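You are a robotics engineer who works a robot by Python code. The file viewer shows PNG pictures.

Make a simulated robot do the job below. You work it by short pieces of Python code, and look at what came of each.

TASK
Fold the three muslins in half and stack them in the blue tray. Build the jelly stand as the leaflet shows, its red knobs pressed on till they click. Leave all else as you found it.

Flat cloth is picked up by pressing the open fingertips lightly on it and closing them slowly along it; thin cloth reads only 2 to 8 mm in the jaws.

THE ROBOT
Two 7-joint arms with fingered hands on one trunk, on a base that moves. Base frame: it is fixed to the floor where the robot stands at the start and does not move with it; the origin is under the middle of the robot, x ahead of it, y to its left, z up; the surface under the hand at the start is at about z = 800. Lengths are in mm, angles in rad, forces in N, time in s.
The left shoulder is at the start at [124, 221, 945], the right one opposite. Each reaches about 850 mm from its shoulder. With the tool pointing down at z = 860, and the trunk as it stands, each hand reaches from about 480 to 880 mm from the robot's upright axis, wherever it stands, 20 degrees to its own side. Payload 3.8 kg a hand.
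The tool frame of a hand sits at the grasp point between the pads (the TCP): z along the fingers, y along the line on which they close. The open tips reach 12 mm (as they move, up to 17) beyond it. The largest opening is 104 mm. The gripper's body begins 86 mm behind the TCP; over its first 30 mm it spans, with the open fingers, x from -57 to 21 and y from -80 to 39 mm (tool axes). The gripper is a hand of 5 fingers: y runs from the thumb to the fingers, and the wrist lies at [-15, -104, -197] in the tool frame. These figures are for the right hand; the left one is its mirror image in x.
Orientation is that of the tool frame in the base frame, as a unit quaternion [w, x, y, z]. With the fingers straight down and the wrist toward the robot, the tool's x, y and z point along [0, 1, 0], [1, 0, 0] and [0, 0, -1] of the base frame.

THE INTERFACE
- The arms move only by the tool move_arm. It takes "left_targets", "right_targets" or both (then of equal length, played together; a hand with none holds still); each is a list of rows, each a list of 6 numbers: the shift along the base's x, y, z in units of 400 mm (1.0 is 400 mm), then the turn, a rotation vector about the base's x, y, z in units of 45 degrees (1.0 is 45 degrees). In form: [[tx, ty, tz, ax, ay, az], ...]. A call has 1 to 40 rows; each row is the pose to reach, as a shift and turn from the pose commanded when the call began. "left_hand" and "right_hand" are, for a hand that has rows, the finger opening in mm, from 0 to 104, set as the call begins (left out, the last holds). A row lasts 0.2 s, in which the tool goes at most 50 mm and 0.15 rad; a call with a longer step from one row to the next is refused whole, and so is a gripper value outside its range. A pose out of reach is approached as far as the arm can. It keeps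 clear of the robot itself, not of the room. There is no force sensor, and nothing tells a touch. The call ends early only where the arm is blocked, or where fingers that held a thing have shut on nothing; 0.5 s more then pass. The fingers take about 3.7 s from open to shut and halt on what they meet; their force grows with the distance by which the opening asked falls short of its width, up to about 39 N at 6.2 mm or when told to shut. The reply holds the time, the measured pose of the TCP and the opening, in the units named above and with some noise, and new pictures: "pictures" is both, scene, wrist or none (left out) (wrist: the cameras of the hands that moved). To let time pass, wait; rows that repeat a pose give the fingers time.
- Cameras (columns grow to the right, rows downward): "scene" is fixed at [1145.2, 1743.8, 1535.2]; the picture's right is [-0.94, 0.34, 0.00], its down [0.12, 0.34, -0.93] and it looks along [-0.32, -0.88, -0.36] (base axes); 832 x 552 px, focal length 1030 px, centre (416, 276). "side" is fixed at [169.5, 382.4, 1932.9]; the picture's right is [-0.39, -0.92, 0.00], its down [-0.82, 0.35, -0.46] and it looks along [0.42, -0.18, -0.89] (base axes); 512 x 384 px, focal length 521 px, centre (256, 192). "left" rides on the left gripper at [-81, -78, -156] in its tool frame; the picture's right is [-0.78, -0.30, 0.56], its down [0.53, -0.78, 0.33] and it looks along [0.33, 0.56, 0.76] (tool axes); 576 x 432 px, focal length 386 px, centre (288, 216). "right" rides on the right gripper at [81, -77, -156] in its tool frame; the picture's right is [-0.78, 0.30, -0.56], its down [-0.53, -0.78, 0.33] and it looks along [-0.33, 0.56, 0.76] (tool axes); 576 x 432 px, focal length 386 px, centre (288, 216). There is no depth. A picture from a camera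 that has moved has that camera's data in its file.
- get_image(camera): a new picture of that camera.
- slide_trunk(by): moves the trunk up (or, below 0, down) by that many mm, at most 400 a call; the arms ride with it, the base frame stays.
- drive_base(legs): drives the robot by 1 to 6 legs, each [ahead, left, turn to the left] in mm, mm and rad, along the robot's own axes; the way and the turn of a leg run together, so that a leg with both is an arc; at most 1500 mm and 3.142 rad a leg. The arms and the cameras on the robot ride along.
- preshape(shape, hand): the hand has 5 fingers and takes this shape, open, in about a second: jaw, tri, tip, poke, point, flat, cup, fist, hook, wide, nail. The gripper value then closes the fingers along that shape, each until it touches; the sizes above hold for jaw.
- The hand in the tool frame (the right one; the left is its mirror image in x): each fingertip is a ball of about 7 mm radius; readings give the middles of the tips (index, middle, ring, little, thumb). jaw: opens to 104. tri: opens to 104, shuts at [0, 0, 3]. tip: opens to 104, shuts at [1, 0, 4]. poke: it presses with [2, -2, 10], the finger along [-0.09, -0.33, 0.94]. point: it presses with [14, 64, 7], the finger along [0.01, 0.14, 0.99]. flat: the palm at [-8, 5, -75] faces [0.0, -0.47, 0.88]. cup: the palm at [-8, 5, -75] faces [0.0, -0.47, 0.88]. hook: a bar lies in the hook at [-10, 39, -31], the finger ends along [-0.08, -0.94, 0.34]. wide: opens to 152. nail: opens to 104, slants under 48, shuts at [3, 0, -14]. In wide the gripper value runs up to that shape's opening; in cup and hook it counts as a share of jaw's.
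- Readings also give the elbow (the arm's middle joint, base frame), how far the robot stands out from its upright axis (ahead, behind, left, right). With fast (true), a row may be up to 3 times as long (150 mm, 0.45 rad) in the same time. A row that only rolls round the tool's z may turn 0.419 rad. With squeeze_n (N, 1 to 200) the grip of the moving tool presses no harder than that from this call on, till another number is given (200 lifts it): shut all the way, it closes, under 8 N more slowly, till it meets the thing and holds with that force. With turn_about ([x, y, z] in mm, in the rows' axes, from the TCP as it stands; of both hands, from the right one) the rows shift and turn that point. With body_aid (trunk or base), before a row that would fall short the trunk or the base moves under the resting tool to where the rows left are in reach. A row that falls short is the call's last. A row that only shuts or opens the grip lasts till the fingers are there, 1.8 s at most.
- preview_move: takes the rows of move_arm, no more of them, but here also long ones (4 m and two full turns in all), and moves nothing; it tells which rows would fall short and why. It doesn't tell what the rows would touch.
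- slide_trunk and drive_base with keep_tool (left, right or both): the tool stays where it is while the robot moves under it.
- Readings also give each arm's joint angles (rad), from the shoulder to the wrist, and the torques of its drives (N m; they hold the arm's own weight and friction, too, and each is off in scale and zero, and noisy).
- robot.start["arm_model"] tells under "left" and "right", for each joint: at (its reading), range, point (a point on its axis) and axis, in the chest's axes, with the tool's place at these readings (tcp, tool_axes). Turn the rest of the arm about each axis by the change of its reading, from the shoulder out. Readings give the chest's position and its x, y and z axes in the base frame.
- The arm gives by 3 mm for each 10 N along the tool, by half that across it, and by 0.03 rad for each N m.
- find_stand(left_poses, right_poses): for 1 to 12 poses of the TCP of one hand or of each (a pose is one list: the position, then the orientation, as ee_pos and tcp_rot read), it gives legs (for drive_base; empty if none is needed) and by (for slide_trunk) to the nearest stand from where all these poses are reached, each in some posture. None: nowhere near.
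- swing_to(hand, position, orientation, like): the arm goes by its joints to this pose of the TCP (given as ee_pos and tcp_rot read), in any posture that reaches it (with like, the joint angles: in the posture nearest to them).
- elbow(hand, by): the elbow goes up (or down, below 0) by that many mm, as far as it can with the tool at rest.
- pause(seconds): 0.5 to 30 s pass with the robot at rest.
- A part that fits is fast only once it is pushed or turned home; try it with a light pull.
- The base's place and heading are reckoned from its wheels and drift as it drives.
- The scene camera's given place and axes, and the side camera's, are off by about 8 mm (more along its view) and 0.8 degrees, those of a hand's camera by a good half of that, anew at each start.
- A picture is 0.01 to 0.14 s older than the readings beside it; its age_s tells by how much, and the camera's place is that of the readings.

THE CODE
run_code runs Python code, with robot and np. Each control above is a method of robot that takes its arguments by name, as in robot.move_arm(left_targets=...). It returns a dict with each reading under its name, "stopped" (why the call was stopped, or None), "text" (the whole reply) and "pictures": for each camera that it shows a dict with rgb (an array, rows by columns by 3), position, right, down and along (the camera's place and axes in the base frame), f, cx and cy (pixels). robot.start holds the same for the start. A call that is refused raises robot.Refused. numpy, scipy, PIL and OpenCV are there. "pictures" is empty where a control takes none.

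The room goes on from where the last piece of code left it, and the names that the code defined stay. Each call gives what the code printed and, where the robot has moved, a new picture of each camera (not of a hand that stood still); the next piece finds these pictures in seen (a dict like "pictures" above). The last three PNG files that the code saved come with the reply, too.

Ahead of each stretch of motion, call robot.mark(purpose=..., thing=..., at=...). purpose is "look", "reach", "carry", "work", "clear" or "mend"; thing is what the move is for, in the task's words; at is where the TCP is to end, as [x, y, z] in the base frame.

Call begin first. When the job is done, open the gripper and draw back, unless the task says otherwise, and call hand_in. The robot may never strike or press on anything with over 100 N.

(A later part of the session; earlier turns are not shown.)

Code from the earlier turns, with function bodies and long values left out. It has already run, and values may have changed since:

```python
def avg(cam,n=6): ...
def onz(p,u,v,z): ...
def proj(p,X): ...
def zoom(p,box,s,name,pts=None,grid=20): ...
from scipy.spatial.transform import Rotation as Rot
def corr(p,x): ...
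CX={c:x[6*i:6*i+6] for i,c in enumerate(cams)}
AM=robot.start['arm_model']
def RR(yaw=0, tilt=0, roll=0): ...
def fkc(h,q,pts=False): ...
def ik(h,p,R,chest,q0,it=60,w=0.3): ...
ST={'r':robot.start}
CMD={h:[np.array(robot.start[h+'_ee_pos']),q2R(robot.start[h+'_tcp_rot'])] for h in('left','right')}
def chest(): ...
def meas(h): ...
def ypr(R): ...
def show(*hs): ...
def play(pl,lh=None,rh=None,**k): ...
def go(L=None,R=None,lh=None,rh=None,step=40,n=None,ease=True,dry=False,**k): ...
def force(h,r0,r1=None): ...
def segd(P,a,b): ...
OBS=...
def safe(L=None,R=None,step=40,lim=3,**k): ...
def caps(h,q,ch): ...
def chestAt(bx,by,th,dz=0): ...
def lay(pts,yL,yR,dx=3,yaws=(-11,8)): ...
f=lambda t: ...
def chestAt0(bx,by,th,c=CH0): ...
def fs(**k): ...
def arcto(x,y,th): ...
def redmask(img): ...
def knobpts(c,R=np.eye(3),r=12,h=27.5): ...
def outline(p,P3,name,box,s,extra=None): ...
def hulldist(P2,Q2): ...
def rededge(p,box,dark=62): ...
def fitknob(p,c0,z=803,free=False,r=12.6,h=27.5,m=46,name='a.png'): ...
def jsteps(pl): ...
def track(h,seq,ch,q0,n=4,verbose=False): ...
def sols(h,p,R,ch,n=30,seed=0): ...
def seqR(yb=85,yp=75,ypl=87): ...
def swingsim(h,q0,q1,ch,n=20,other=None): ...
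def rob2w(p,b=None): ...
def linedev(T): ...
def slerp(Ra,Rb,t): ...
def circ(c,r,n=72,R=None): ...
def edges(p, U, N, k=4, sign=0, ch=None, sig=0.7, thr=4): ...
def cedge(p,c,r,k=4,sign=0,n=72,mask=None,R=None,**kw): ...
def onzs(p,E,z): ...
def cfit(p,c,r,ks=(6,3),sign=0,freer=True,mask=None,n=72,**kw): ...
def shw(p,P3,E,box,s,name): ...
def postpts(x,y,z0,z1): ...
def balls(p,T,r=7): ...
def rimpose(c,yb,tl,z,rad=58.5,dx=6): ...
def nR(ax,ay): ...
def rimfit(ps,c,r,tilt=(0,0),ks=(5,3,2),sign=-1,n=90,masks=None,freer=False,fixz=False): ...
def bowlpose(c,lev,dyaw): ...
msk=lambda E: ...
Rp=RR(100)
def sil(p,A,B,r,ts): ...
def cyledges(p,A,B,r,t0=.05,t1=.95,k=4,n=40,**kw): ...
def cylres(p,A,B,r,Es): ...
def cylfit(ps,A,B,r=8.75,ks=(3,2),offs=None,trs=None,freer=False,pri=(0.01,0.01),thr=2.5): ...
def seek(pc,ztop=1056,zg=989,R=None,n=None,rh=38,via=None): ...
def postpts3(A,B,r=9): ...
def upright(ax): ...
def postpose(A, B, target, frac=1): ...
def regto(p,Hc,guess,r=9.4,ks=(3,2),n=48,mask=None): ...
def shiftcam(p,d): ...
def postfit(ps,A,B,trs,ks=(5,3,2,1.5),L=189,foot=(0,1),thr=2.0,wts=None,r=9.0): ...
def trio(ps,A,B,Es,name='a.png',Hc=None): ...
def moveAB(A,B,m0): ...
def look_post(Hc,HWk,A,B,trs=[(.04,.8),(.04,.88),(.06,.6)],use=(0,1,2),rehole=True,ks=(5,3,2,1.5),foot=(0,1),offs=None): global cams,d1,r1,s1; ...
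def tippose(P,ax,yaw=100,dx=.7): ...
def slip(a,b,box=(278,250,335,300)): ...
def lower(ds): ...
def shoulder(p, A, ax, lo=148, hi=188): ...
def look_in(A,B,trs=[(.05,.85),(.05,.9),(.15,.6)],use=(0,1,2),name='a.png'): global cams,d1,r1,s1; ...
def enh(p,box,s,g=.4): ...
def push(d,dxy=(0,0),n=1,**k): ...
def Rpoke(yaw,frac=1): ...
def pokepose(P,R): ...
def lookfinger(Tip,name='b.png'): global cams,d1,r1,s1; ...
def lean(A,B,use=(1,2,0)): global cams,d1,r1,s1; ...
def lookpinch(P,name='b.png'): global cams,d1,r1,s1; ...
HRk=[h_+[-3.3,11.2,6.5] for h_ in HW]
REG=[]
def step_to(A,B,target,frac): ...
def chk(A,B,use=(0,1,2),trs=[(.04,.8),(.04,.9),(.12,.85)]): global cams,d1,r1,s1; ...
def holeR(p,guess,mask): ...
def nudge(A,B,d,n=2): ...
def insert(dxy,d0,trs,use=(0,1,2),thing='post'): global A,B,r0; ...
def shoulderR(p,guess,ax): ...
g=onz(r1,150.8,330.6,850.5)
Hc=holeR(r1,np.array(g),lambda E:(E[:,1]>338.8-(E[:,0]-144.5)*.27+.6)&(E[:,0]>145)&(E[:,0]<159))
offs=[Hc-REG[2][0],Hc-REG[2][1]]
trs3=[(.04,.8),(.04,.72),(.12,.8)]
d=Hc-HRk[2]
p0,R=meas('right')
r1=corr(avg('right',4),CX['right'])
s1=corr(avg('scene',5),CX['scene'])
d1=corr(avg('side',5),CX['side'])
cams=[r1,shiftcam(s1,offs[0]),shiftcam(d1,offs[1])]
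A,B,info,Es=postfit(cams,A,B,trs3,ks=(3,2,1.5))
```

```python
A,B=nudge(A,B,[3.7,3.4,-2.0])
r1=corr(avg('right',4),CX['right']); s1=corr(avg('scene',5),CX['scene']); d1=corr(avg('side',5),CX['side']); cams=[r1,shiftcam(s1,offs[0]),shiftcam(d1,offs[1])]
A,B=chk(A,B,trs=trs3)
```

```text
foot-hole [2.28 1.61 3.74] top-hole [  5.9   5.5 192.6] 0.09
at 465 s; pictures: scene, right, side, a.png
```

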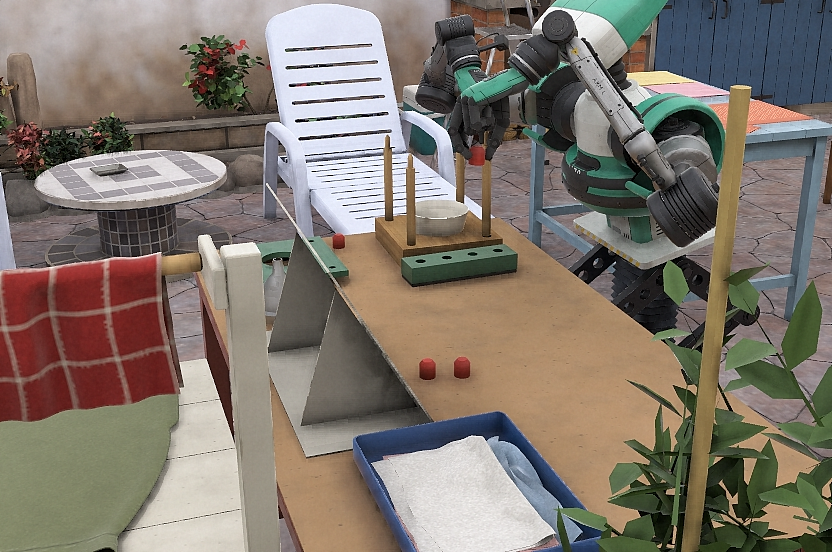

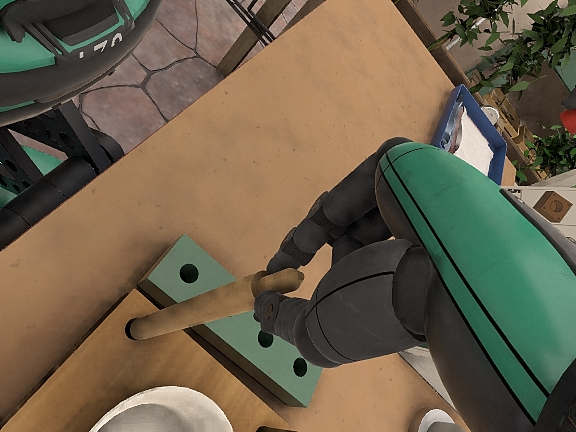

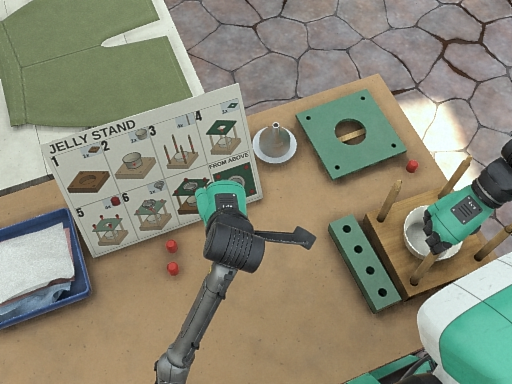

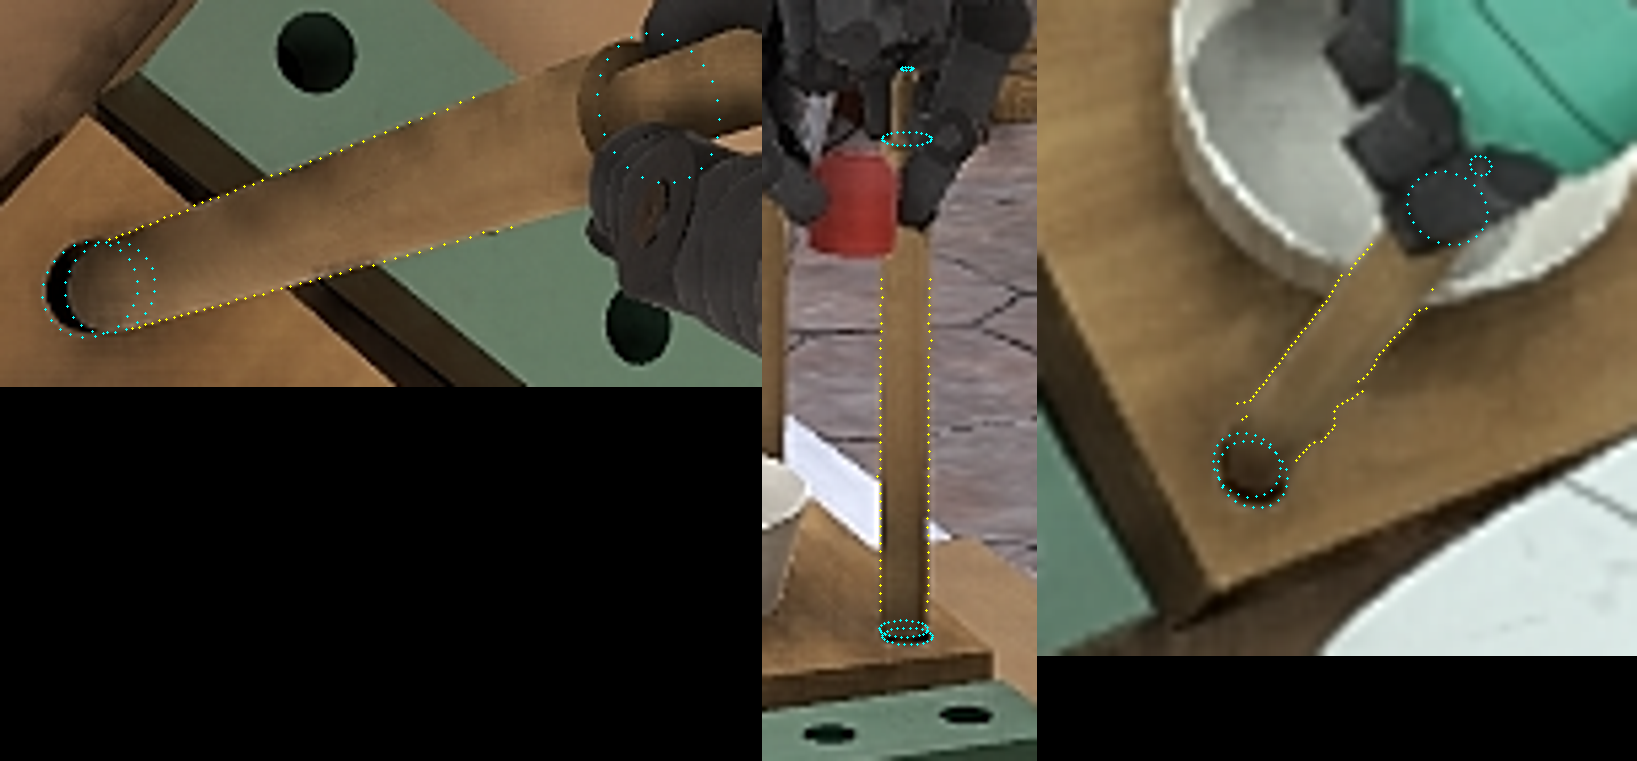

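```python
r0=ST['r']; p0,Rc=CMD['right']; print(meas('right')[0]-p0)
robot.mark(purpose='work',thing='post',at=[342,-55.5,1013])
dxy=(-2.1,-1.5)
r=play({'right':[(p0+np.r_[dxy,-d],Rc) for d in (.8,2.2,4.5,7,8.5)]}); dv=meas('right')[0]-CMD['right'][0]; print(r['stopped'],meas('right')[0],dv.round(1),r['right_finger_gap'],force('right',r0))
A,B=chk(Hc.copy(),Hc+[3.5,3.5,186],trs=trs3)
zoom(r1,(235,245,335,345),7,'b.png',grid=0)
```

```text
[-0.12133467  0.31737722  0.27269044]
None [ 346.1  -51.6 1044.9] [0.2 0.5 3.1] 8.4 [-0.2  1.1  8.2]
foot-hole [-0.2   0.16  0.  ] top-hole [  3.7   3.8 186. ] 0.16
at 466 s; pictures: scene, right, side, a.png, b.png
```

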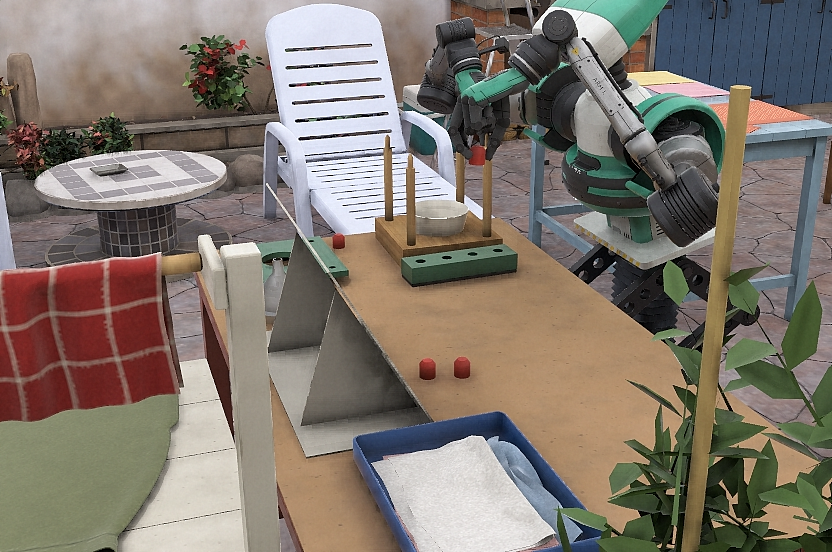

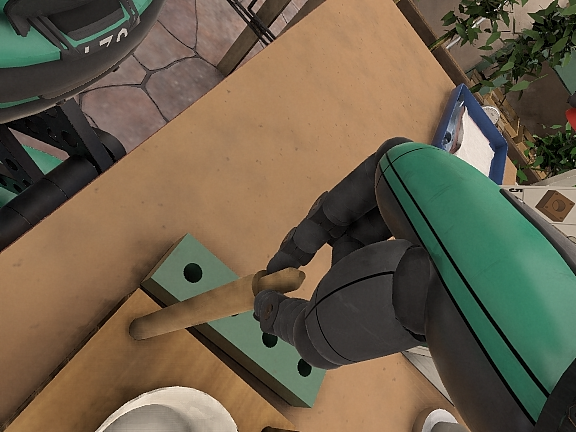

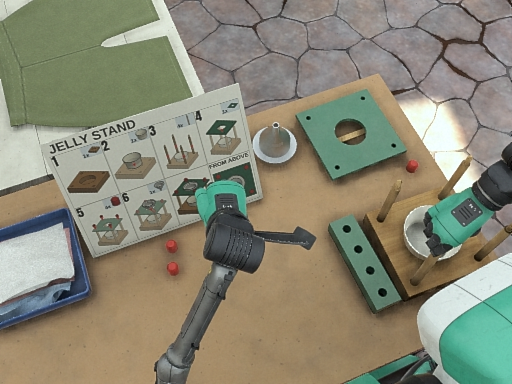

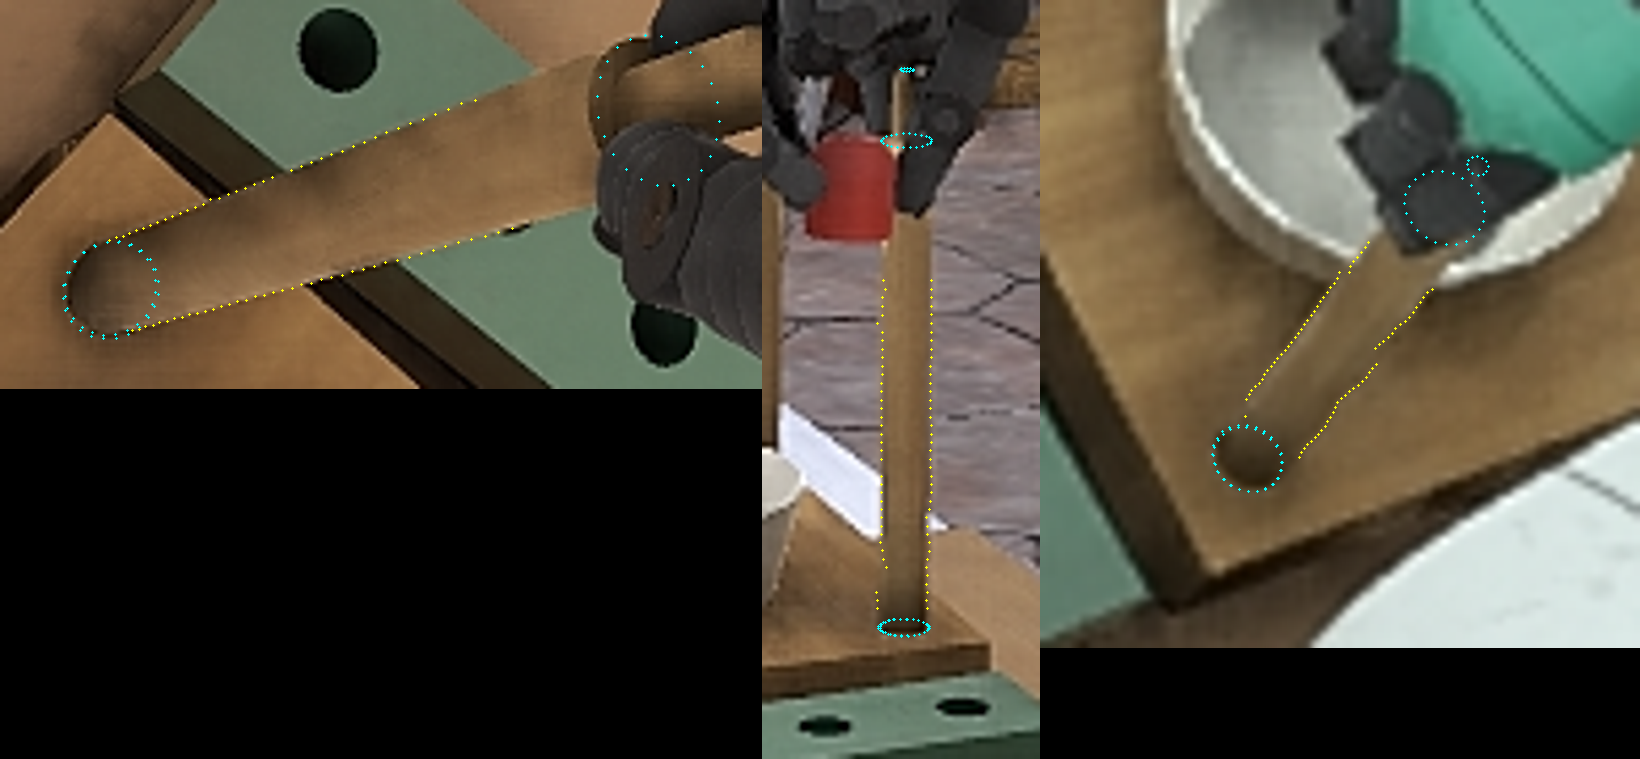

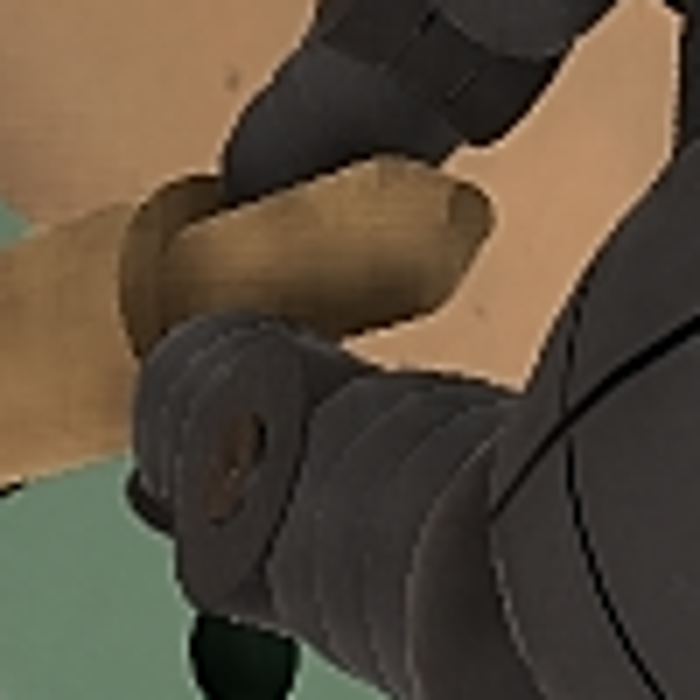

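```python
p0,Rc=CMD['right']
r=play({'right':[(p0+d,Rc) for d in np.array([[-2.2,-2.3,0],[-3.4,-3.7,-1.2],[-3.4,-3.8,-4],[-3.4,-3.8,-7.5]])]},squeeze_n=10,rh=0)
dv=meas('right')[0]-CMD['right'][0]; print(r['stopped'],meas('right')[0],dv.round(1),r['right_finger_gap'],force('right',r0),r['right_fingertips'][0],r['right_fingertips'][4])
A,B=chk(Hc.copy(),Hc+[0,0,182],trs=trs3)
zoom(r1,(235,245,335,345),7,'b.png',grid=0)
```

```text
None [ 341.9  -55.4 1038.3] [-0.6  0.5  4. ] 8.0 [-0.5  1.1 10.6] [1.2, 9.0, 3.9] [1.1, -10.9, 3.0]
foot-hole [-0.08 -0.25  0.  ] top-hole [  0.    0.7 182. ] 0.12
at 468 s; pictures: scene, right, side, a.png, b.png
```

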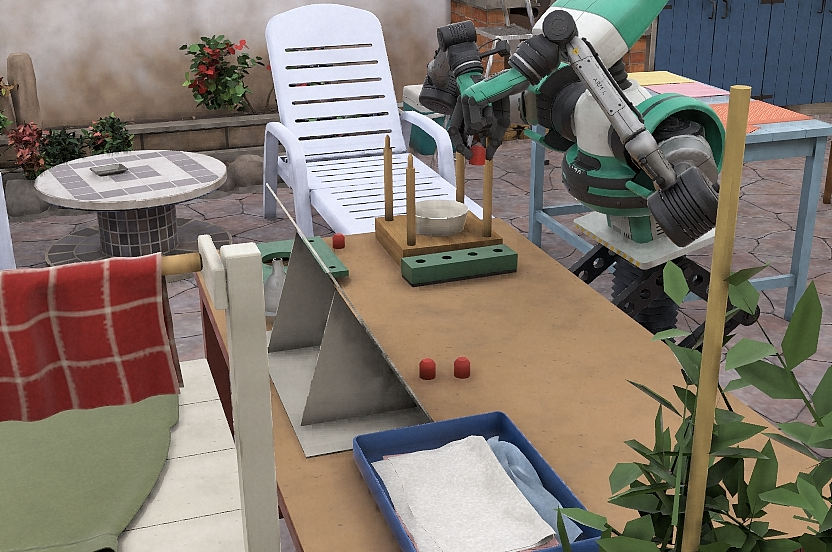

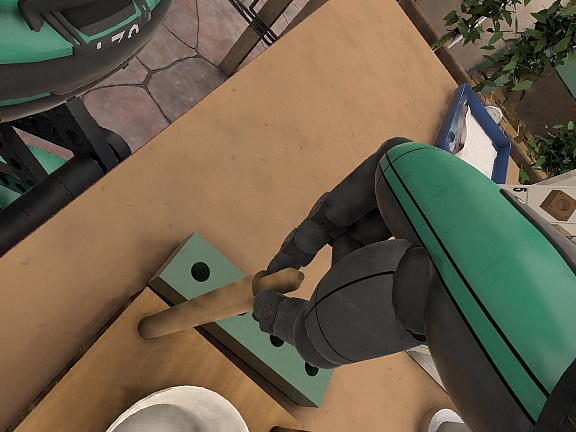

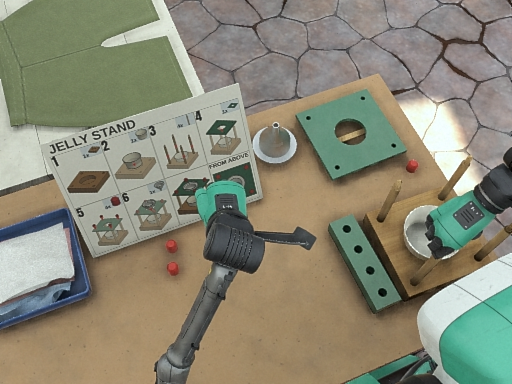

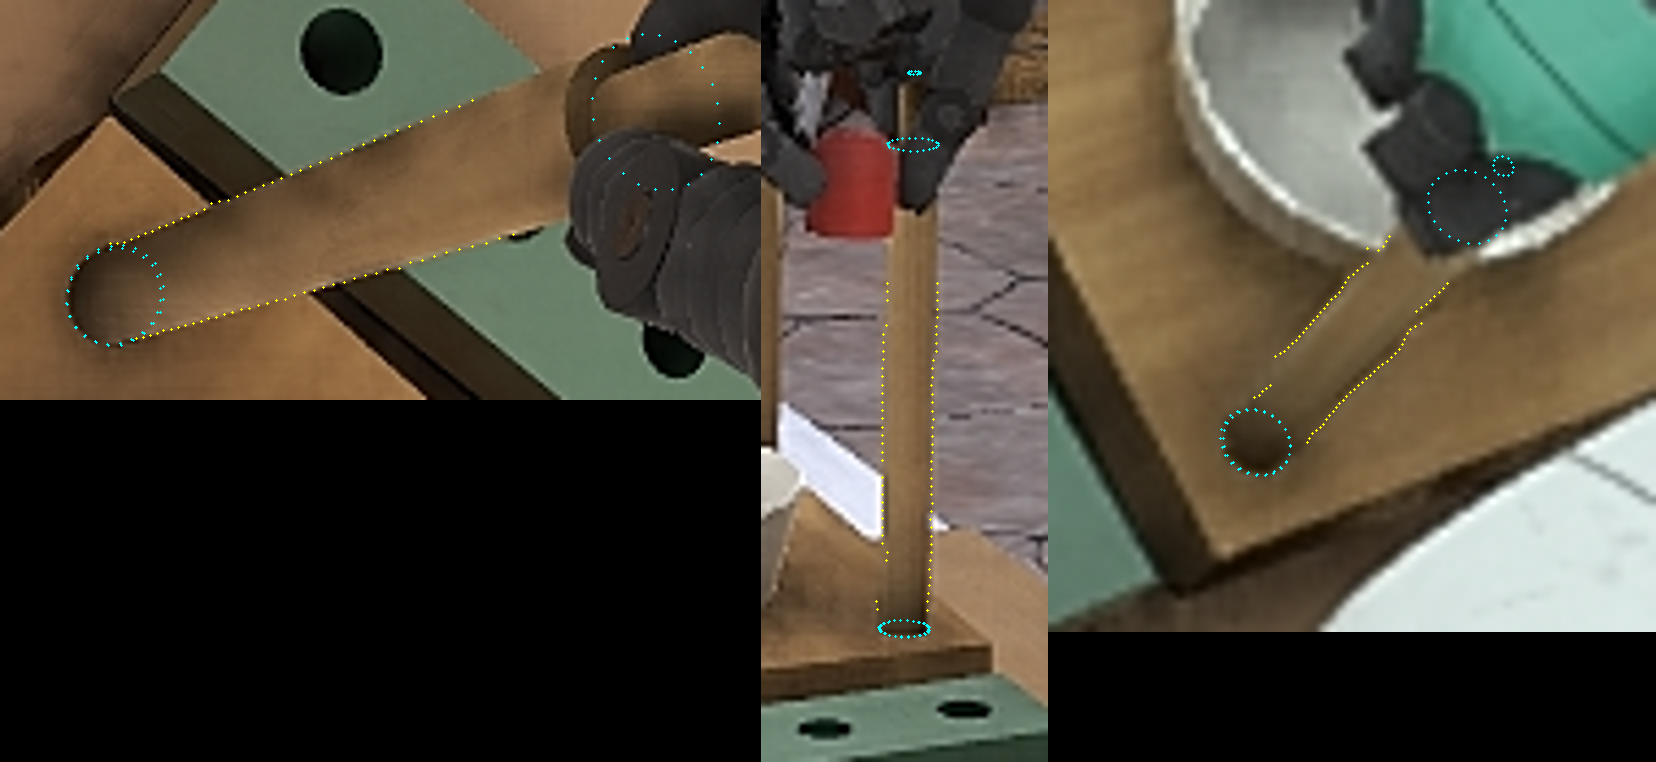

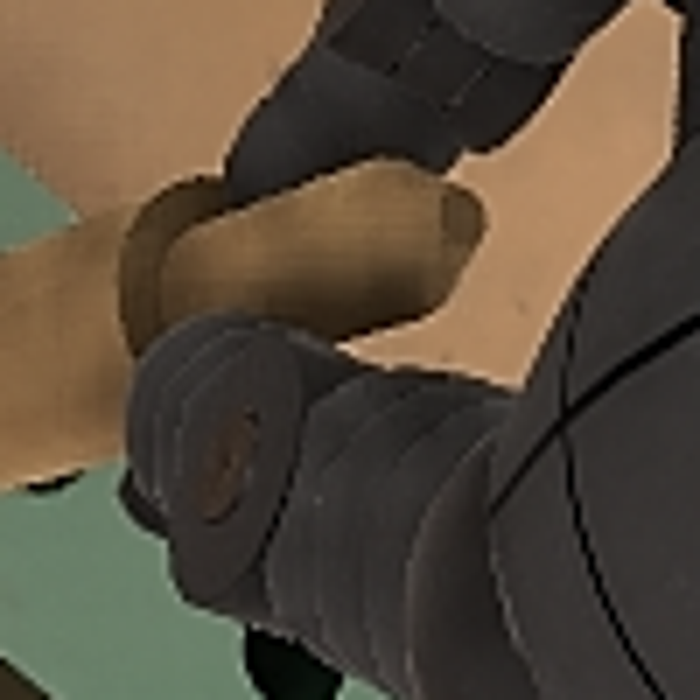

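```python
dv=push(CMD['right'][0][2]-1008.5,(0.2,-.4),7)
if not ST['r']['stopped'] and ST['r']['right_finger_gap']>3.5 and dv[2]<9:
    dv=push(5,(0.4,-.3),2)
lookpinch(np.r_[meas('right')[0]+[-1,1,17.5]])
```

```text
None z 1014.0 dev [-0.5  0.5  5.5] gap 7.8 F [-0.4  1.3 14.3] slip (0, 0, 0.99) [1.2, 9.0, 4.7] [0.1, -11.1, 1.8]
None z 1013.5 dev [-1.1  1.2 10. ] gap 8.4 F [-0.7  2.  26.2] slip (0, 0, 1.0) [1.3, 9.1, 4.3] [0.1, -11.1, 1.8]
at 470 s; pictures: scene, right, side, b.png
```

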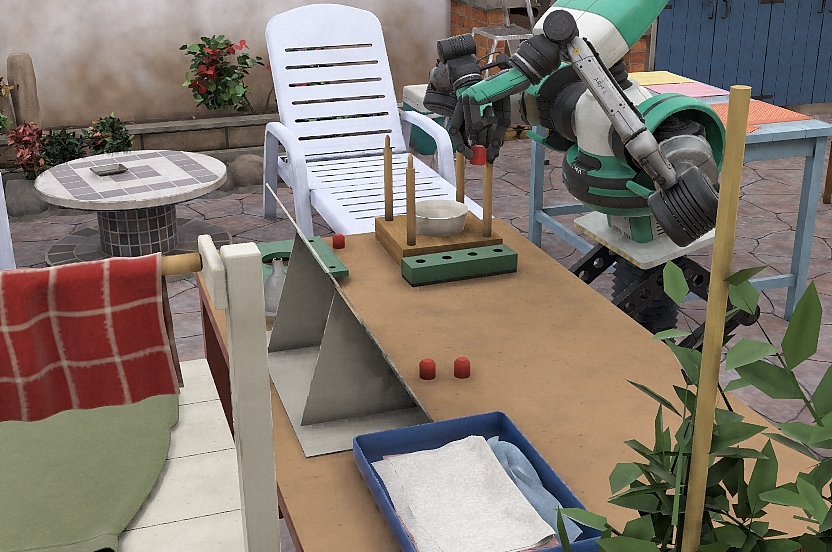

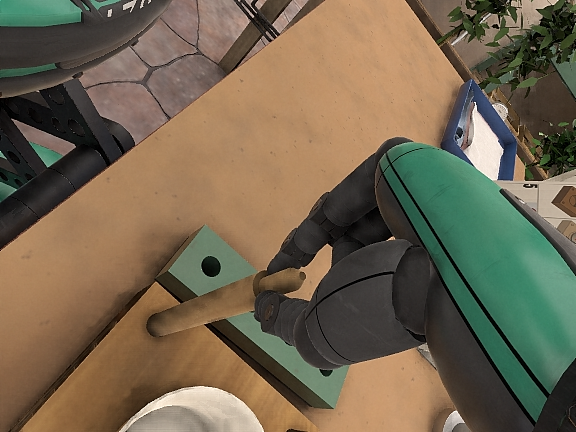

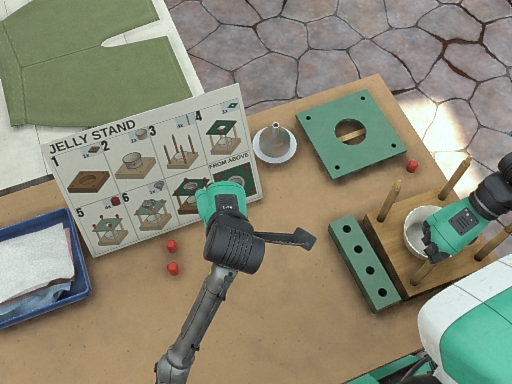

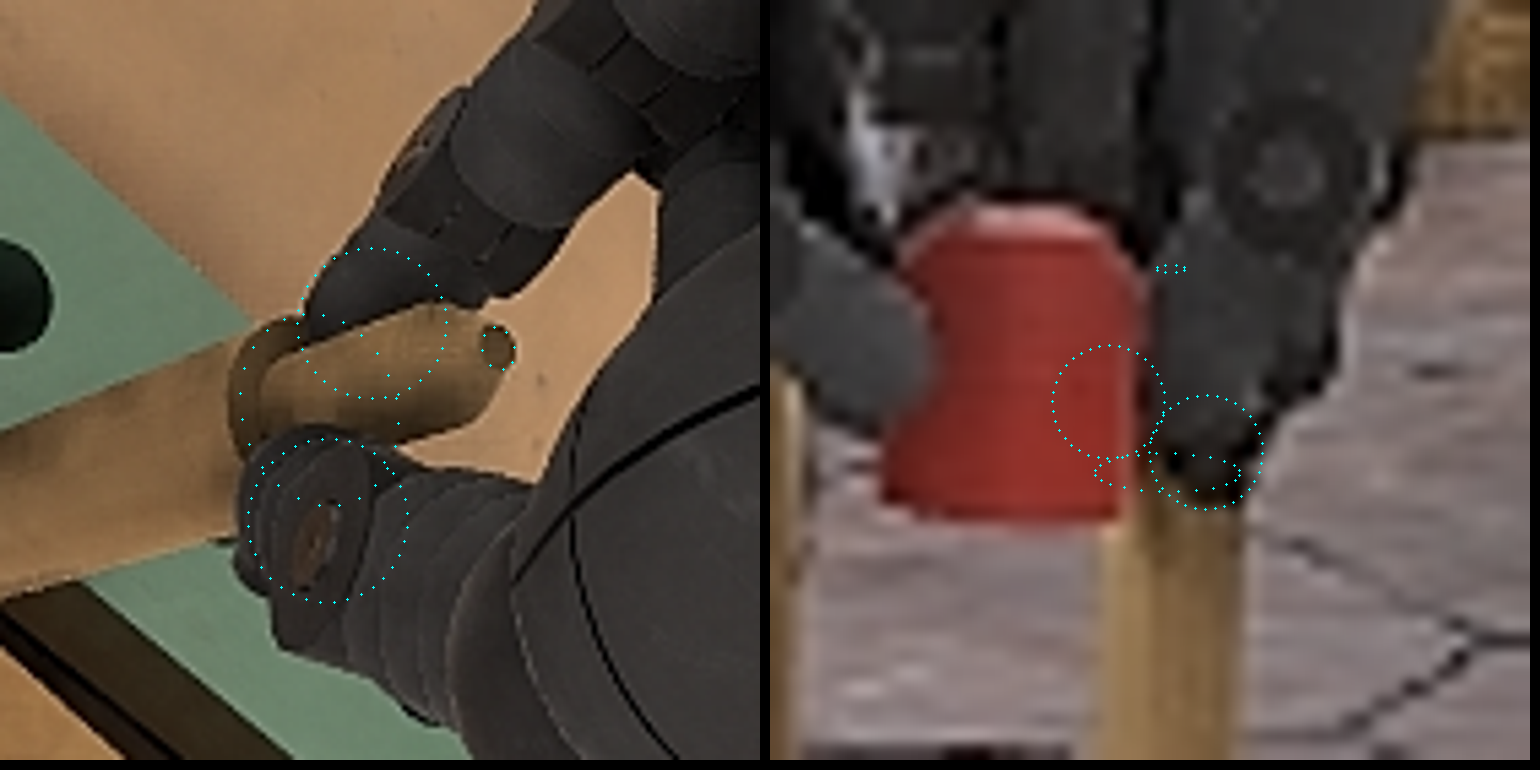

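```python
OBS['posts']=(np.vstack([postpts(497,-221,850,1031),postpts(503,-60,850,1031),postpts(335.5,-215,850,1031),postpts(342,-54,850,1031)]),9)
```

```text
at 470 s; pictures: none, as the robot has not moved
```

```python
def clr(h,q,ch,obs=None):
    Cp=caps(h,q,ch); best=(1e9,)
    for k,(a,b,rad) in Cp.items():
        for o,(Pp,ro) in (obs or OBS).items():
            d=segd(Pp,a,b).min()-rad-ro
            if d<best[0]: best=(round(d),k,o)
    return best
print({k:(v[2]) for k,v in caps('right',np.array(ST['r']['right_joint angles']),chest()).items()})
print(AM['right']['range'])
PC=np.array([751,-119.5,826.])
for name,bx,yaw,roll in [('A',39.7,0,0),('A',80,0,0),('B',39.7,90,0),('B',39.7,90,10),('B',39.7,90,-10),('B',80,90,0),('B',80,90,8),('B',80,90,-8)]:
    ch=chestAt(bx,20.1,0.001); R=RR(yaw,0,roll); p=PC-72*RR(yaw)[:,1]
    S=sols('right',p,R,ch,n=24)
    print(name,bx,yaw,roll,p.round(),'wrist',(p+R@[-15,-104,-197]).round())
    for q,mg,el in S[:7]: print('    ',q.round(2),round(mg,2),el.round(),clr('right',q,ch))
```

```text
{'upper': 55, 'elbow': 52, 'fore1': 36, 'fore2': 24, 'j6': 38, 'j7': 38, 'palm_o': 20, 'palm_i': 20, 'cam': 18, 'camarm': 8}
[[-1.15192, 2.96706], [-0.40143, 2.56563], [-2.56563, 2.56563], [0.03491, 2.51327], [-2.86234, 2.86234], [-2.00713, 2.00713], [-3.00197, 3.00197]]
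A 39.7 0 0 [ 679. -120.  826.] wrist [ 575. -134. 1023.]
     [ 1.85  0.74 -1.76  1.65 -2.13  1.05 -2.03] 0.73 [ 353. -372. 1077.] (-19, 'fore2', 'posts')
     [ 1.4   0.7  -1.19  1.65  0.78 -1.29  0.91] 0.72 [ 343. -366.  989.] (-25, 'fore2', 'posts')
     [ 1.15  0.58 -0.84  1.65  0.59 -1.42  0.74] 0.58 [ 333. -338.  932.] (-26, 'fore2', 'posts')
     [ 0.9   0.27 -0.42  1.65  0.25 -1.56  0.43] 0.44 [ 315. -263.  867.] (-29, 'elbow', 'posts')
     [-0.96  2.53  0.93  1.65  1.2  -0.82  1.26] 0.04 [ 357. -347. 1149.] (8, 'fore2', 'posts')
     [-0.95  2.53  0.91  1.65 -1.94  0.81 -1.88] 0.03 [ 357. -346. 1152.] (9, 'fore2', 'posts')
A 80 0 0 [ 679. -120.  826.] wrist [ 575. -134. 1023.]
     [ 1.84  0.83 -1.75  1.83 -2.19  1.11 -1.94] 0.67 [ 377. -393. 1075.] (-11, 'fore2', 'posts')
     [ 1.14  0.69 -0.9   1.83  0.63 -1.45  0.86] 0.56 [ 357. -367.  939.] (-24, 'fore2', 'posts')
     [ 0.8   0.31 -0.41  1.83  0.25 -1.64  0.47] 0.37 [ 333. -276.  850.] (-26, 'elbow', 'posts')
     [-0.89  2.46  0.88  1.83  1.12 -0.85  1.38] 0.11 [ 383. -364. 1160.] (13, 'fore2', 'posts')
     [-0.88  2.47  0.86  1.83 -2.02  0.84 -1.75] 0.1 [ 383. -362. 1164.] (14, 'fore2', 'posts')
B 39.7 90 0 [ 751. -192.  826.] wrist [ 766. -296. 1023.]
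B 39.7 90 10 [ 751. -192.  826.] wrist [ 800. -296. 1017.]
B 39.7 90 -10 [ 751. -192.  826.] wrist [ 732. -296. 1023.]
B 80 90 0 [ 751. -192.  826.] wrist [ 766. -296. 1023.]
     [ 1.72  0.38 -1.56  0.41 -0.93  1.48  1.55] 0.38 [ 438. -279. 1049.] (-21, 'upper', 'posts')
     [ 1.63  0.36 -1.13  0.41 -1.34  1.56  1.59] 0.38 [ 437. -276. 1036.] (-27, 'upper', 'posts')
     [ 1.6   0.34 -0.96  0.41  1.65 -1.59 -1.55] 0.38 [ 438. -273. 1031.] (-30, 'upper', 'posts')
     [ 1.79 -0.05  1.88  0.41  1.9   1.67  1.21] 0.34 [ 449. -212. 1059.] (-30, 'upper', 'posts')
     [ 1.76 -0.05  1.73  0.41 -1.1  -1.69 -1.92] 0.32 [ 449. -212. 1054.] (-33, 'upper', 'posts')
     [ 1.67 -0.05  1.32  0.41 -0.68 -1.75 -1.87] 0.25 [ 448. -212. 1040.] (-41, 'upper', 'posts')
B 80 90 8 [ 751. -192.  826.] wrist [ 793. -296. 1019.]
B 80 90 -8 [ 751. -192.  826.] wrist [ 738. -296. 1023.]
     [ 1.7   0.61 -1.54  0.83 -0.98  1.27  1.63] 0.74 [ 413. -340. 1048.] (13, 'upper', 'posts')
     [ 1.51  0.56 -1.08  0.83 -1.36  1.4   1.68] 0.6 [ 411. -332. 1012.] (5, 'upper', 'posts')
     [ 1.46  0.53 -0.92  0.82  1.65 -1.45 -1.45] 0.55 [ 411. -325. 1000.] (1, 'upper', 'posts')
     [ 1.9  -0.23  2.01  0.83  1.82  1.59  0.93] 0.17 [ 447. -158. 1089.] (2, 'upper', 'posts')
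     [ 1.87 -0.24  1.92  0.82 -1.24 -1.62 -2.2 ] 0.16 [ 447. -155. 1081.] (-1, 'upper', 'posts')
     [ 1.34 -0.04  0.52  0.82  0.19 -1.88 -1.76] 0.13 [ 429. -199.  964.] (-48, 'upper', 'posts')
at 470 s; pictures: none, as the robot has not moved
```

```python
st=robot.start
print(st['chest position'],st['chest axes'],st['trunk travel left (down, up)'],st['robot x, y, heading'])
print(ST['r']['chest position'],ST['r']['chest axes'],ST['r']['trunk travel left (down, up)'])
def chestUp(dz,dx,pitch):
    cp,cR=chest(); return (cp+[dx,0,dz],Rot.from_euler('y',pitch,degrees=True).as_matrix())
for dz,dx,pt in [(100,-25,7),(150,-35,5),(200,-40,2)]:
  ch=chestUp(dz,dx,pt)
  for name,yaw,tilt,roll in [('A',0,0,0),('A',0,-6,0)]:
    R=RR(yaw,tilt,roll); p=PC-72*RR(yaw)[:,1]
    S=sols('right',p,R,ch,n=30)
    print(dz,name,yaw,tilt,roll,p.round(),'wrist',(p+R@[-15,-104,-197]).round())
    for q,mg,el in S[:8]:
        if q[4]>0 and q[0]>0: print('    ',q.round(2),round(mg,2),el.round(),clr('right',q,ch))
```

```text
[87.4, 0.1, 960.6] [[0.9149, 0.0, -0.4036], [0.0, 1.0, -0.0001], [0.4036, 0.0001, 0.9149]] [-56.0, 400.0] [5.8, 2.0, -0.002]
[76.7, 22.1, 1081.2] [[0.9734, 0.004, -0.2289], [-0.0043, 1.0, -0.0005], [0.2289, 0.0015, 0.9735]] [-159.0, 298.0]
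100 A 0 0 0 [ 679. -120.  826.] wrist [ 575. -134. 1023.]
     [ 1.3   0.62 -1.44  1.41  0.74 -1.    0.99] 1.01 [ 328. -344. 1082.] (-22, 'fore2', 'posts')
     [ 0.96  0.5  -0.92  1.41  0.49 -1.16  0.73] 0.84 [ 302. -318. 1010.] (-12, 'fore2', 'posts')
     [ 0.73  0.25 -0.48  1.41  0.21 -1.27  0.44] 0.65 [ 277. -257.  957.] (-22, 'fore1', 'posts')
100 A 0 -6 0 [ 679. -120.  826.] wrist [ 596. -134. 1033.]
     [ 1.3   0.56 -1.39  1.31  0.86 -1.07  0.86] 0.94 [ 335. -330. 1081.] (-15, 'fore2', 'posts')
     [ 0.84  0.27 -0.55  1.31  0.33 -1.33  0.45] 0.67 [ 297. -261.  977.] (-12, 'fore1', 'posts')
150 A 0 0 0 [ 679. -120.  826.] wrist [ 575. -134. 1023.]
     [ 1.05  0.51 -1.23  1.25  0.59 -0.96  0.87] 0.91 [ 308. -318. 1084.] (-13, 'fore2', 'posts')
     [ 0.83  0.39 -0.83  1.25  0.39 -1.06  0.65] 0.79 [ 285. -290. 1037.] (0, 'fore2', 'posts')
     [ 0.67  0.19 -0.46  1.25  0.16 -1.12  0.4 ] 0.59 [ 264. -240. 1002.] (-37, 'fore1', 'posts')
150 A 0 -6 0 [ 679. -120.  826.] wrist [ 596. -134. 1033.]
     [ 1.25  0.49 -1.49  1.14  0.87 -0.93  0.86] 0.89 [ 332. -310. 1122.] (2, 'fore2', 'posts')
     [ 0.95  0.38 -0.94  1.14  0.55 -1.1   0.63] 0.79 [ 305. -286. 1059.] (-10, 'fore2', 'posts')
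     [ 0.77  0.18 -0.49  1.14  0.24 -1.19  0.38] 0.58 [ 284. -238. 1019.] (-35, 'fore1', 'posts')
200 A 0 0 0 [ 679. -120.  826.] wrist [ 575. -134. 1023.]
     [ 1.03  0.44 -1.38  1.07  0.61 -0.8   0.93] 0.84 [ 311. -298. 1134.] (2, 'fore2', 'posts')
     [ 0.77  0.33 -0.87  1.07  0.36 -0.91  0.65] 0.73 [ 281. -272. 1083.] (2, 'fore1', 'posts')
     [ 0.62  0.14 -0.45  1.07  0.12 -0.96  0.39] 0.54 [ 260. -226. 1052.] (-39, 'fore1', 'posts')
200 A 0 -6 0 [ 679. -120.  826.] wrist [ 596. -134. 1033.]
     [ 0.97  0.35 -1.17  0.95  0.66 -0.9   0.69] 0.76 [ 311. -275. 1122.] (6, 'fore2', 'posts')
     [ 0.71  0.12 -0.46  0.95  0.19 -1.03  0.35] 0.52 [ 280. -220. 1070.] (-23, 'fore1', 'posts')
at 470 s; pictures: none, as the robot has not moved
```

```python
def swivel(h,p,R,ch,q,steps=40,ds=.06,sign=1):
    # walk along the null space, elbow upward
    out=[]; rg=np.array(AM[h]['range']); q=np.array(q,float); last=None
    for i in range(steps):
        q,e,mg,Pn=ik(h,p,R,ch,q,it=8,w=0)
        if e>1: break
        out.append((q.copy(),mg.min(),Pn[3]))
        T,RT,P_,Ax=fkc(h,q,True); J=np.r_[np.cross(Ax,T-P_).T/300,Ax.T]; n=np.linalg.svd(J)[2][-1]
        if last is None:
            dz=(fkc(h,q+.01*n,True)[2][3]-P_[3])@ch[1][2]; n*=np.sign(dz)*sign
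        else: n*=np.sign(n@last)
        last=n; q=q+ds*n
    return out
q0=np.array([1.4,.7,-1.19,1.65,.78,-1.29,.91])
for dz,dx,pt in [(0,0,13.2),(80,-22,8)]:
  ch=chestUp(dz,dx,pt)
  for yaw,tilt,roll in [(0,0,0),(-8,-5,0)]:
    R=RR(yaw,tilt,roll); p=PC-72*RR(yaw)[:,1]+[0,0,2]
    q=ik('right',p,R,ch,q0,it=40,w=0)[0]
    print(dz,yaw,tilt,roll)
    for q,mg,el in swivel('right',p,R,ch,q,steps=60)[4::5]: print('    ',q.round(2),round(mg,2),el.round(),clr('right',q,ch))
```

```text
0 0 0 0
     [ 1.53  0.73 -1.35  1.64  0.85 -1.23  0.97] 0.78 [ 346. -371. 1015.] (-25, 'fore2', 'posts')
     [ 1.69  0.74 -1.56  1.64  0.94 -1.14  1.05] 0.87 [ 350. -374. 1047.] (-25, 'fore2', 'posts')
     [ 1.85  0.73 -1.77  1.64  1.02 -1.05  1.11] 0.79 [ 353. -372. 1079.] (-17, 'fore2', 'posts')
     [ 2.01  0.69 -1.98  1.64  1.1  -0.95  1.18] 0.59 [ 355. -364. 1112.] (-6, 'fore2', 'posts')
     [ 2.16  0.62 -2.18  1.64  1.19 -0.84  1.24] 0.39 [ 356. -350. 1145.] (7, 'fore2', 'posts')
     [ 2.29  0.53 -2.37  1.64  1.28 -0.72  1.3 ] 0.19 [ 357. -329. 1177.] (20, 'fore2', 'posts')
     [ 2.4   0.41 -2.55  1.64  1.38 -0.59  1.36] 0.02 [ 356. -301. 1206.] (32, 'fore2', 'posts')
0 -8 -5 0
     [ 1.56  0.63 -1.35  1.55  0.89 -1.35  1.06] 0.65 [ 362. -348. 1017.] (-24, 'fore2', 'posts')
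     [ 1.71  0.64 -1.56  1.55  1.   -1.26  1.13] 0.74 [ 365. -351. 1050.] (-22, 'fore2', 'posts')
     [ 1.86  0.63 -1.76  1.55  1.1  -1.17  1.19] 0.8 [ 368. -349. 1082.] (-7, 'fore2', 'posts')
     [ 2.01  0.6  -1.96  1.55  1.21 -1.06  1.24] 0.6 [ 369. -341. 1115.] (8, 'fore2', 'posts')
     [ 2.15  0.53 -2.16  1.55  1.32 -0.95  1.28] 0.4 [ 369. -327. 1147.] (23, 'fore2', 'posts')
     [ 2.27  0.45 -2.35  1.55  1.45 -0.82  1.31] 0.22 [ 368. -306. 1177.] (38, 'fore2', 'posts')
     [ 2.37  0.34 -2.52  1.55  1.59 -0.69  1.32] 0.04 [ 365. -279. 1205.] (41, 'j6', 'posts')
80 0 0 0
     [ 1.36  0.64 -1.45  1.46  0.77 -1.04  0.99] 0.97 [ 331. -351. 1073.] (-24, 'fore2', 'posts')
     [ 1.51  0.65 -1.67  1.46  0.86 -0.96  1.08] 0.9 [ 340. -351. 1104.] (-12, 'fore2', 'posts')
     [ 1.66  0.62 -1.88  1.46  0.94 -0.87  1.17] 0.69 [ 347. -346. 1135.] (0, 'fore2', 'posts')
     [ 1.8   0.57 -2.09  1.46  1.02 -0.78  1.26] 0.48 [ 354. -335. 1165.] (13, 'fore2', 'posts')
     [ 1.93  0.49 -2.29  1.46  1.11 -0.67  1.34] 0.27 [ 360. -317. 1195.] (25, 'fore2', 'posts')
     [ 2.04  0.39 -2.49  1.46  1.19 -0.55  1.44] 0.08 [ 364. -292. 1223.] (37, 'fore2', 'posts')
80 -8 -5 0
     [ 1.39  0.55 -1.45  1.36  0.82 -1.16  1.07] 0.84 [ 346. -327. 1075.] (-14, 'fore2', 'posts')
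     [ 1.53  0.55 -1.66  1.36  0.94 -1.08  1.15] 0.91 [ 353. -327. 1105.] (0, 'fore2', 'posts')
     [ 1.67  0.53 -1.87  1.36  1.05 -0.99  1.22] 0.7 [ 360. -322. 1136.] (15, 'fore2', 'posts')
     [ 1.8   0.48 -2.07  1.36  1.17 -0.89  1.28] 0.49 [ 365. -311. 1166.] (30, 'fore2', 'posts')
     [ 1.92  0.41 -2.27  1.36  1.29 -0.78  1.33] 0.29 [ 369. -294. 1194.] (41, 'j6', 'posts')
     [ 2.02  0.31 -2.46  1.36  1.42 -0.66  1.37] 0.1 [ 371. -270. 1220.] (41, 'j6', 'posts')
at 470 s; pictures: none, as the robot has not moved
```

```python
ch=chest()
for roll in (6,-6): print(roll,(RR(-4,-1,roll)@[-15,-104,-197]).round())
Rg=RR(-4,-1,-6) if (RR(-4,-1,-6)@[-15,-104,-197])[1]>0 else RR(-4,-1,6)
pg=PC-72*RR(-4)[:,1]+[0,0,4]
q=ik('right',pg,Rg,ch,q0,it=40,w=0)[0]
SW=swivel('right',pg,Rg,ch,q,steps=60)
for q,mg,el in SW[18::3]: print('    ',q.round(2),round(mg,2),el.round(),clr('right',q,ch))
qg=[s for s in SW if s[2][2]>1172][0][0]
def follow(h,seq,q,ch,n=8,w=.05):
    out=[]
    for (p0,R0_),(p1,R1) in zip(seq[:-1],seq[1:]):
        c=(1e9,)
        for t in np.linspace(0,1,n+1)[1:]:
            q,e,mg,Pn=ik(h,p0+t*(p1-p0),slerp(R0_,R1,t),ch,q,it=14,w=w); c=min(c,clr(h,q,ch))
        print(p1.round(),round(e,1),q.round(2),round(mg.min(),2),Pn[3].round(),c); out.append(q)
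    return out
up=follow('right',[(pg,Rg)]+[(pg+[0,0,z],Rg) for z in (60,140,200,260)],qg,ch,w=0)
```

```text
6 [-103.  -28.  196.]
-6 [-100.   13.  199.]
     [ 2.01  0.6  -1.96  1.6   1.09 -1.1   1.22] 0.6 [ 369. -341. 1114.] (5, 'fore2', 'posts')
     [ 2.1   0.57 -2.08  1.6   1.15 -1.04  1.26] 0.48 [ 370. -333. 1134.] (15, 'fore2', 'posts')
     [ 2.18  0.52 -2.2   1.6   1.21 -0.97  1.29] 0.37 [ 369. -323. 1154.] (25, 'fore2', 'posts')
     [ 2.26  0.47 -2.31  1.6   1.28 -0.9   1.33] 0.25 [ 368. -310. 1173.] (26, 'j6', 'posts')
     [ 2.33  0.4  -2.42  1.6   1.35 -0.82  1.35] 0.15 [ 367. -295. 1191.] (26, 'j6', 'posts')
     [ 2.39  0.33 -2.52  1.6   1.42 -0.74  1.38] 0.04 [ 365. -277. 1208.] (26, 'j6', 'posts')
[ 679. -114.  890.] 0.0 [ 2.35  0.5  -2.26  1.61  1.39 -0.97  1.21] 0.3 [ 354. -317. 1197.] (25, 'j6', 'posts')
[ 679. -114.  970.] 0.0 [ 2.46  0.51 -2.19  1.56  1.54 -1.08  1.06] 0.38 [ 338. -320. 1222.] (45, 'j6', 'posts')
[ 679. -114. 1030.] 0.0 [ 2.52  0.5  -2.13  1.48  1.63 -1.17  0.95] 0.44 [ 329. -316. 1237.] (102, 'upper', 'posts')
[ 679. -114. 1090.] 0.0 [ 2.57  0.46 -2.07  1.36  1.71 -1.27  0.84] 0.4 [ 323. -305. 1252.] (110, 'upper', 'posts')
at 470 s; pictures: none, as the robot has not moved
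```

```python
Rg=RR(-3,-1,-4); pg=PC-72*RR(-3)[:,1]+[0,0,4]
q=ik('right',pg,Rg,ch,q0,it=40,w=0)[0]; SW=swivel('right',pg,Rg,ch,q,steps=60); qg=[s for s in SW if s[2][2]>1176][0][0]; print(qg.round(2),clr('right',qg,ch))
up=follow('right',[(pg,Rg)]+[(pg+[0,0,z],Rg) for z in (60,140,200,250)],qg,ch,w=0); qh=up[-1]; ph=pg+[0,0,250]
print('down with drift'); follow('right',[(pg+[0,0,z],Rg) for z in (250,140,60,0)],qh,ch,w=.05)
pm,Rm=meas('right'); qs=follow('right',[(pm,Rm),(pm+[0,0,70],Rm)],np.array(ST['r']['right_joint angles']),ch)[-1]
b,T=swingsim('right',qs,qh,ch,other=caps('left',np.array(ST['r']['left_joint angles']),ch)); print(b); print(T[::3])
Z=lambda a:Rot.from_euler('z',a,degrees=True).as_matrix()
SC=np.array([419.5,-137.5,0])
def platepose(c,a,z): return (np.r_[c[:2],z]+Z(a)@np.r_[(pg-PC)[:2],0],Z(a)@Rg)
print('carry'); follow('right',[(pg,Rg),platepose(PC,0,1000),platepose(PC+[-15,0,0],5,1070),platepose((PC+SC)/2,50,1075),platepose(SC,87,1060),platepose(SC,87,1014)],qg,ch)
```

```text
[ 2.28  0.48 -2.34  1.61  1.29 -0.83  1.32] (30, 'j6', 'posts')
[ 679. -116.  890.] 0.0 [ 2.38  0.51 -2.29  1.62  1.42 -0.91  1.2 ] 0.27 [ 350. -322. 1200.] (30, 'j6', 'posts')
[ 679. -116.  970.] 0.0 [ 2.48  0.53 -2.22  1.57  1.57 -1.03  1.05] 0.35 [ 333. -325. 1225.] (49, 'j6', 'posts')
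[ 679. -116. 1030.] 0.0 [ 2.54  0.52 -2.16  1.49  1.67 -1.13  0.94] 0.41 [ 324. -321. 1240.] (105, 'upper', 'posts')
[ 679. -116. 1080.] 0.0 [ 2.58  0.49 -2.11  1.39  1.74 -1.21  0.85] 0.39 [ 319. -313. 1251.] (112, 'upper', 'posts')
down with drift
[ 679. -116.  970.] 0.0 [ 2.29  0.62 -1.94  1.57  1.39 -1.2   1.03] 0.62 [ 346. -345. 1181.] (88, 'upper', 'posts')
[ 679. -116.  890.] 0.0 [ 2.07  0.66 -1.87  1.62  1.18 -1.17  1.12] 0.7 [ 359. -354. 1129.] (43, 'j6', 'posts')
[ 679. -116.  830.] 0.0 [ 1.9   0.66 -1.81  1.61  1.02 -1.14  1.16] 0.75 [ 364. -355. 1089.] (-9, 'fore2', 'posts')
[ 342.  -55. 1084.] 0.0 [ 1.76  0.95 -0.79  2.24  2.23 -1.49 -0.29] 0.27 [ 305. -424. 1086.] (69, 'palm_i', 'posts')
{'posts': (-1, 'fing', np.float64(0.0)), 'leaflet': (221, 'fing', np.float64(0.8)), 'LR': (189, 'fing', 'cam', np.float64(0.25))}
[[ 3.420e+02 -5.500e+01  1.084e+03  5.000e+00  4.000e+00 -1.000e+02]
 [ 3.790e+02 -3.300e+01  1.082e+03 -7.000e+00  1.000e+00 -1.000e+02]
 [ 4.210e+02 -1.500e+01  1.073e+03 -1.600e+01 -2.000e+00 -9.900e+01]
 [ 4.680e+02 -6.000e+00  1.060e+03 -2.300e+01 -4.000e+00 -9.700e+01]
 [ 5.220e+02 -1.100e+01  1.048e+03 -2.400e+01 -4.000e+00 -9.700e+01]
 [ 5.810e+02 -3.400e+01  1.044e+03 -2.100e+01 -4.000e+00 -9.800e+01]
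 [ 6.420e+02 -7.700e+01  1.058e+03 -1.100e+01 -5.000e+00 -9.900e+01]]
carry
[ 679. -116. 1000.] 0.0 [ 2.31  0.61 -1.9   1.54  1.43 -1.25  0.98] 0.66 [ 344. -343. 1189.] (31, 'j6', 'posts')
[ 664. -122. 1070.] 0.0 [ 2.31  0.65 -1.71  1.5   1.47 -1.39  0.8 ] 0.62 [ 336. -352. 1192.] (91, 'upper', 'posts')
[ 536. -181. 1075.] 0.0 [ 2.22  1.16 -1.45  1.9   1.85 -1.35 -0.03] 0.61 [ 247. -455. 1134.] (102, 'upper', 'posts')
[ 412. -209. 1060.] 0.0 [ 2.13  1.45 -1.3   2.11  2.29 -1.51 -0.66] 0.41 [ 174. -485. 1100.] (109, 'palm_o', 'posts')
[ 412. -209. 1014.] 0.0 [ 2.02  1.53 -1.33  2.19  2.23 -1.42 -0.72] 0.32 [ 157. -489. 1089.] (73, 'palm_o', 'posts')
at 470 s; pictures: none, as the robot has not moved
```

```python
p0,Rc=CMD['right']; pm=meas('right')[0]
Rw=[(np.r_[pm[:2],1052],Rc),(np.array([400,-75,1090.]),slerp(Rp,Rg,.2)),(np.array([560,-110,1090.]),slerp(Rp,Rg,.68)),(np.array([679,-116,1030.]),Rg)]
robot.mark(purpose='clear',thing='post',at=[342,-55,1052])
r=play({'right':[(p0+(np.r_[pm[:2]+[.7,-.7],1014]-p0)*t,Rc) for t in (.5,1,1)]},rh=25)
print(r['right_finger_gap'],meas('right')[0])
if r['right_finger_gap']>12 and safe(None,Rw):
    robot.mark(purpose='reach',thing='green plate',at=[679,-116,1030])
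    r=go(R=Rw,rh=80); show('right')
```

```text
24.8 [ 342.4  -56.1 1013.9]
clear {('right', 'posts'): (61, 'upper', 16)} ikerr {'right': np.float64(0.0)} {'right': array([ 2.02,  0.62, -1.42,  1.5 ,  1.19, -1.53,  0.88])}
right [ 679.  -116.2 1030.3] ypr [-3.  -1.3 -4. ] gap 78.8 dev [ 0.  -0.2  0.3] q [1.96, 0.609, -1.337, 1.497, 1.141, -1.569, 0.862] tq [15.11, 0.58, 7.55, 0.09, -0.63, 0.45, -0.24] elbow [368.9, -342.0, 1121.1]
base [39.7, 20.1, 0.001] chest [77.9, 21.4, 1082.6] t 475.1
at 475 s; pictures: scene, right, side
```

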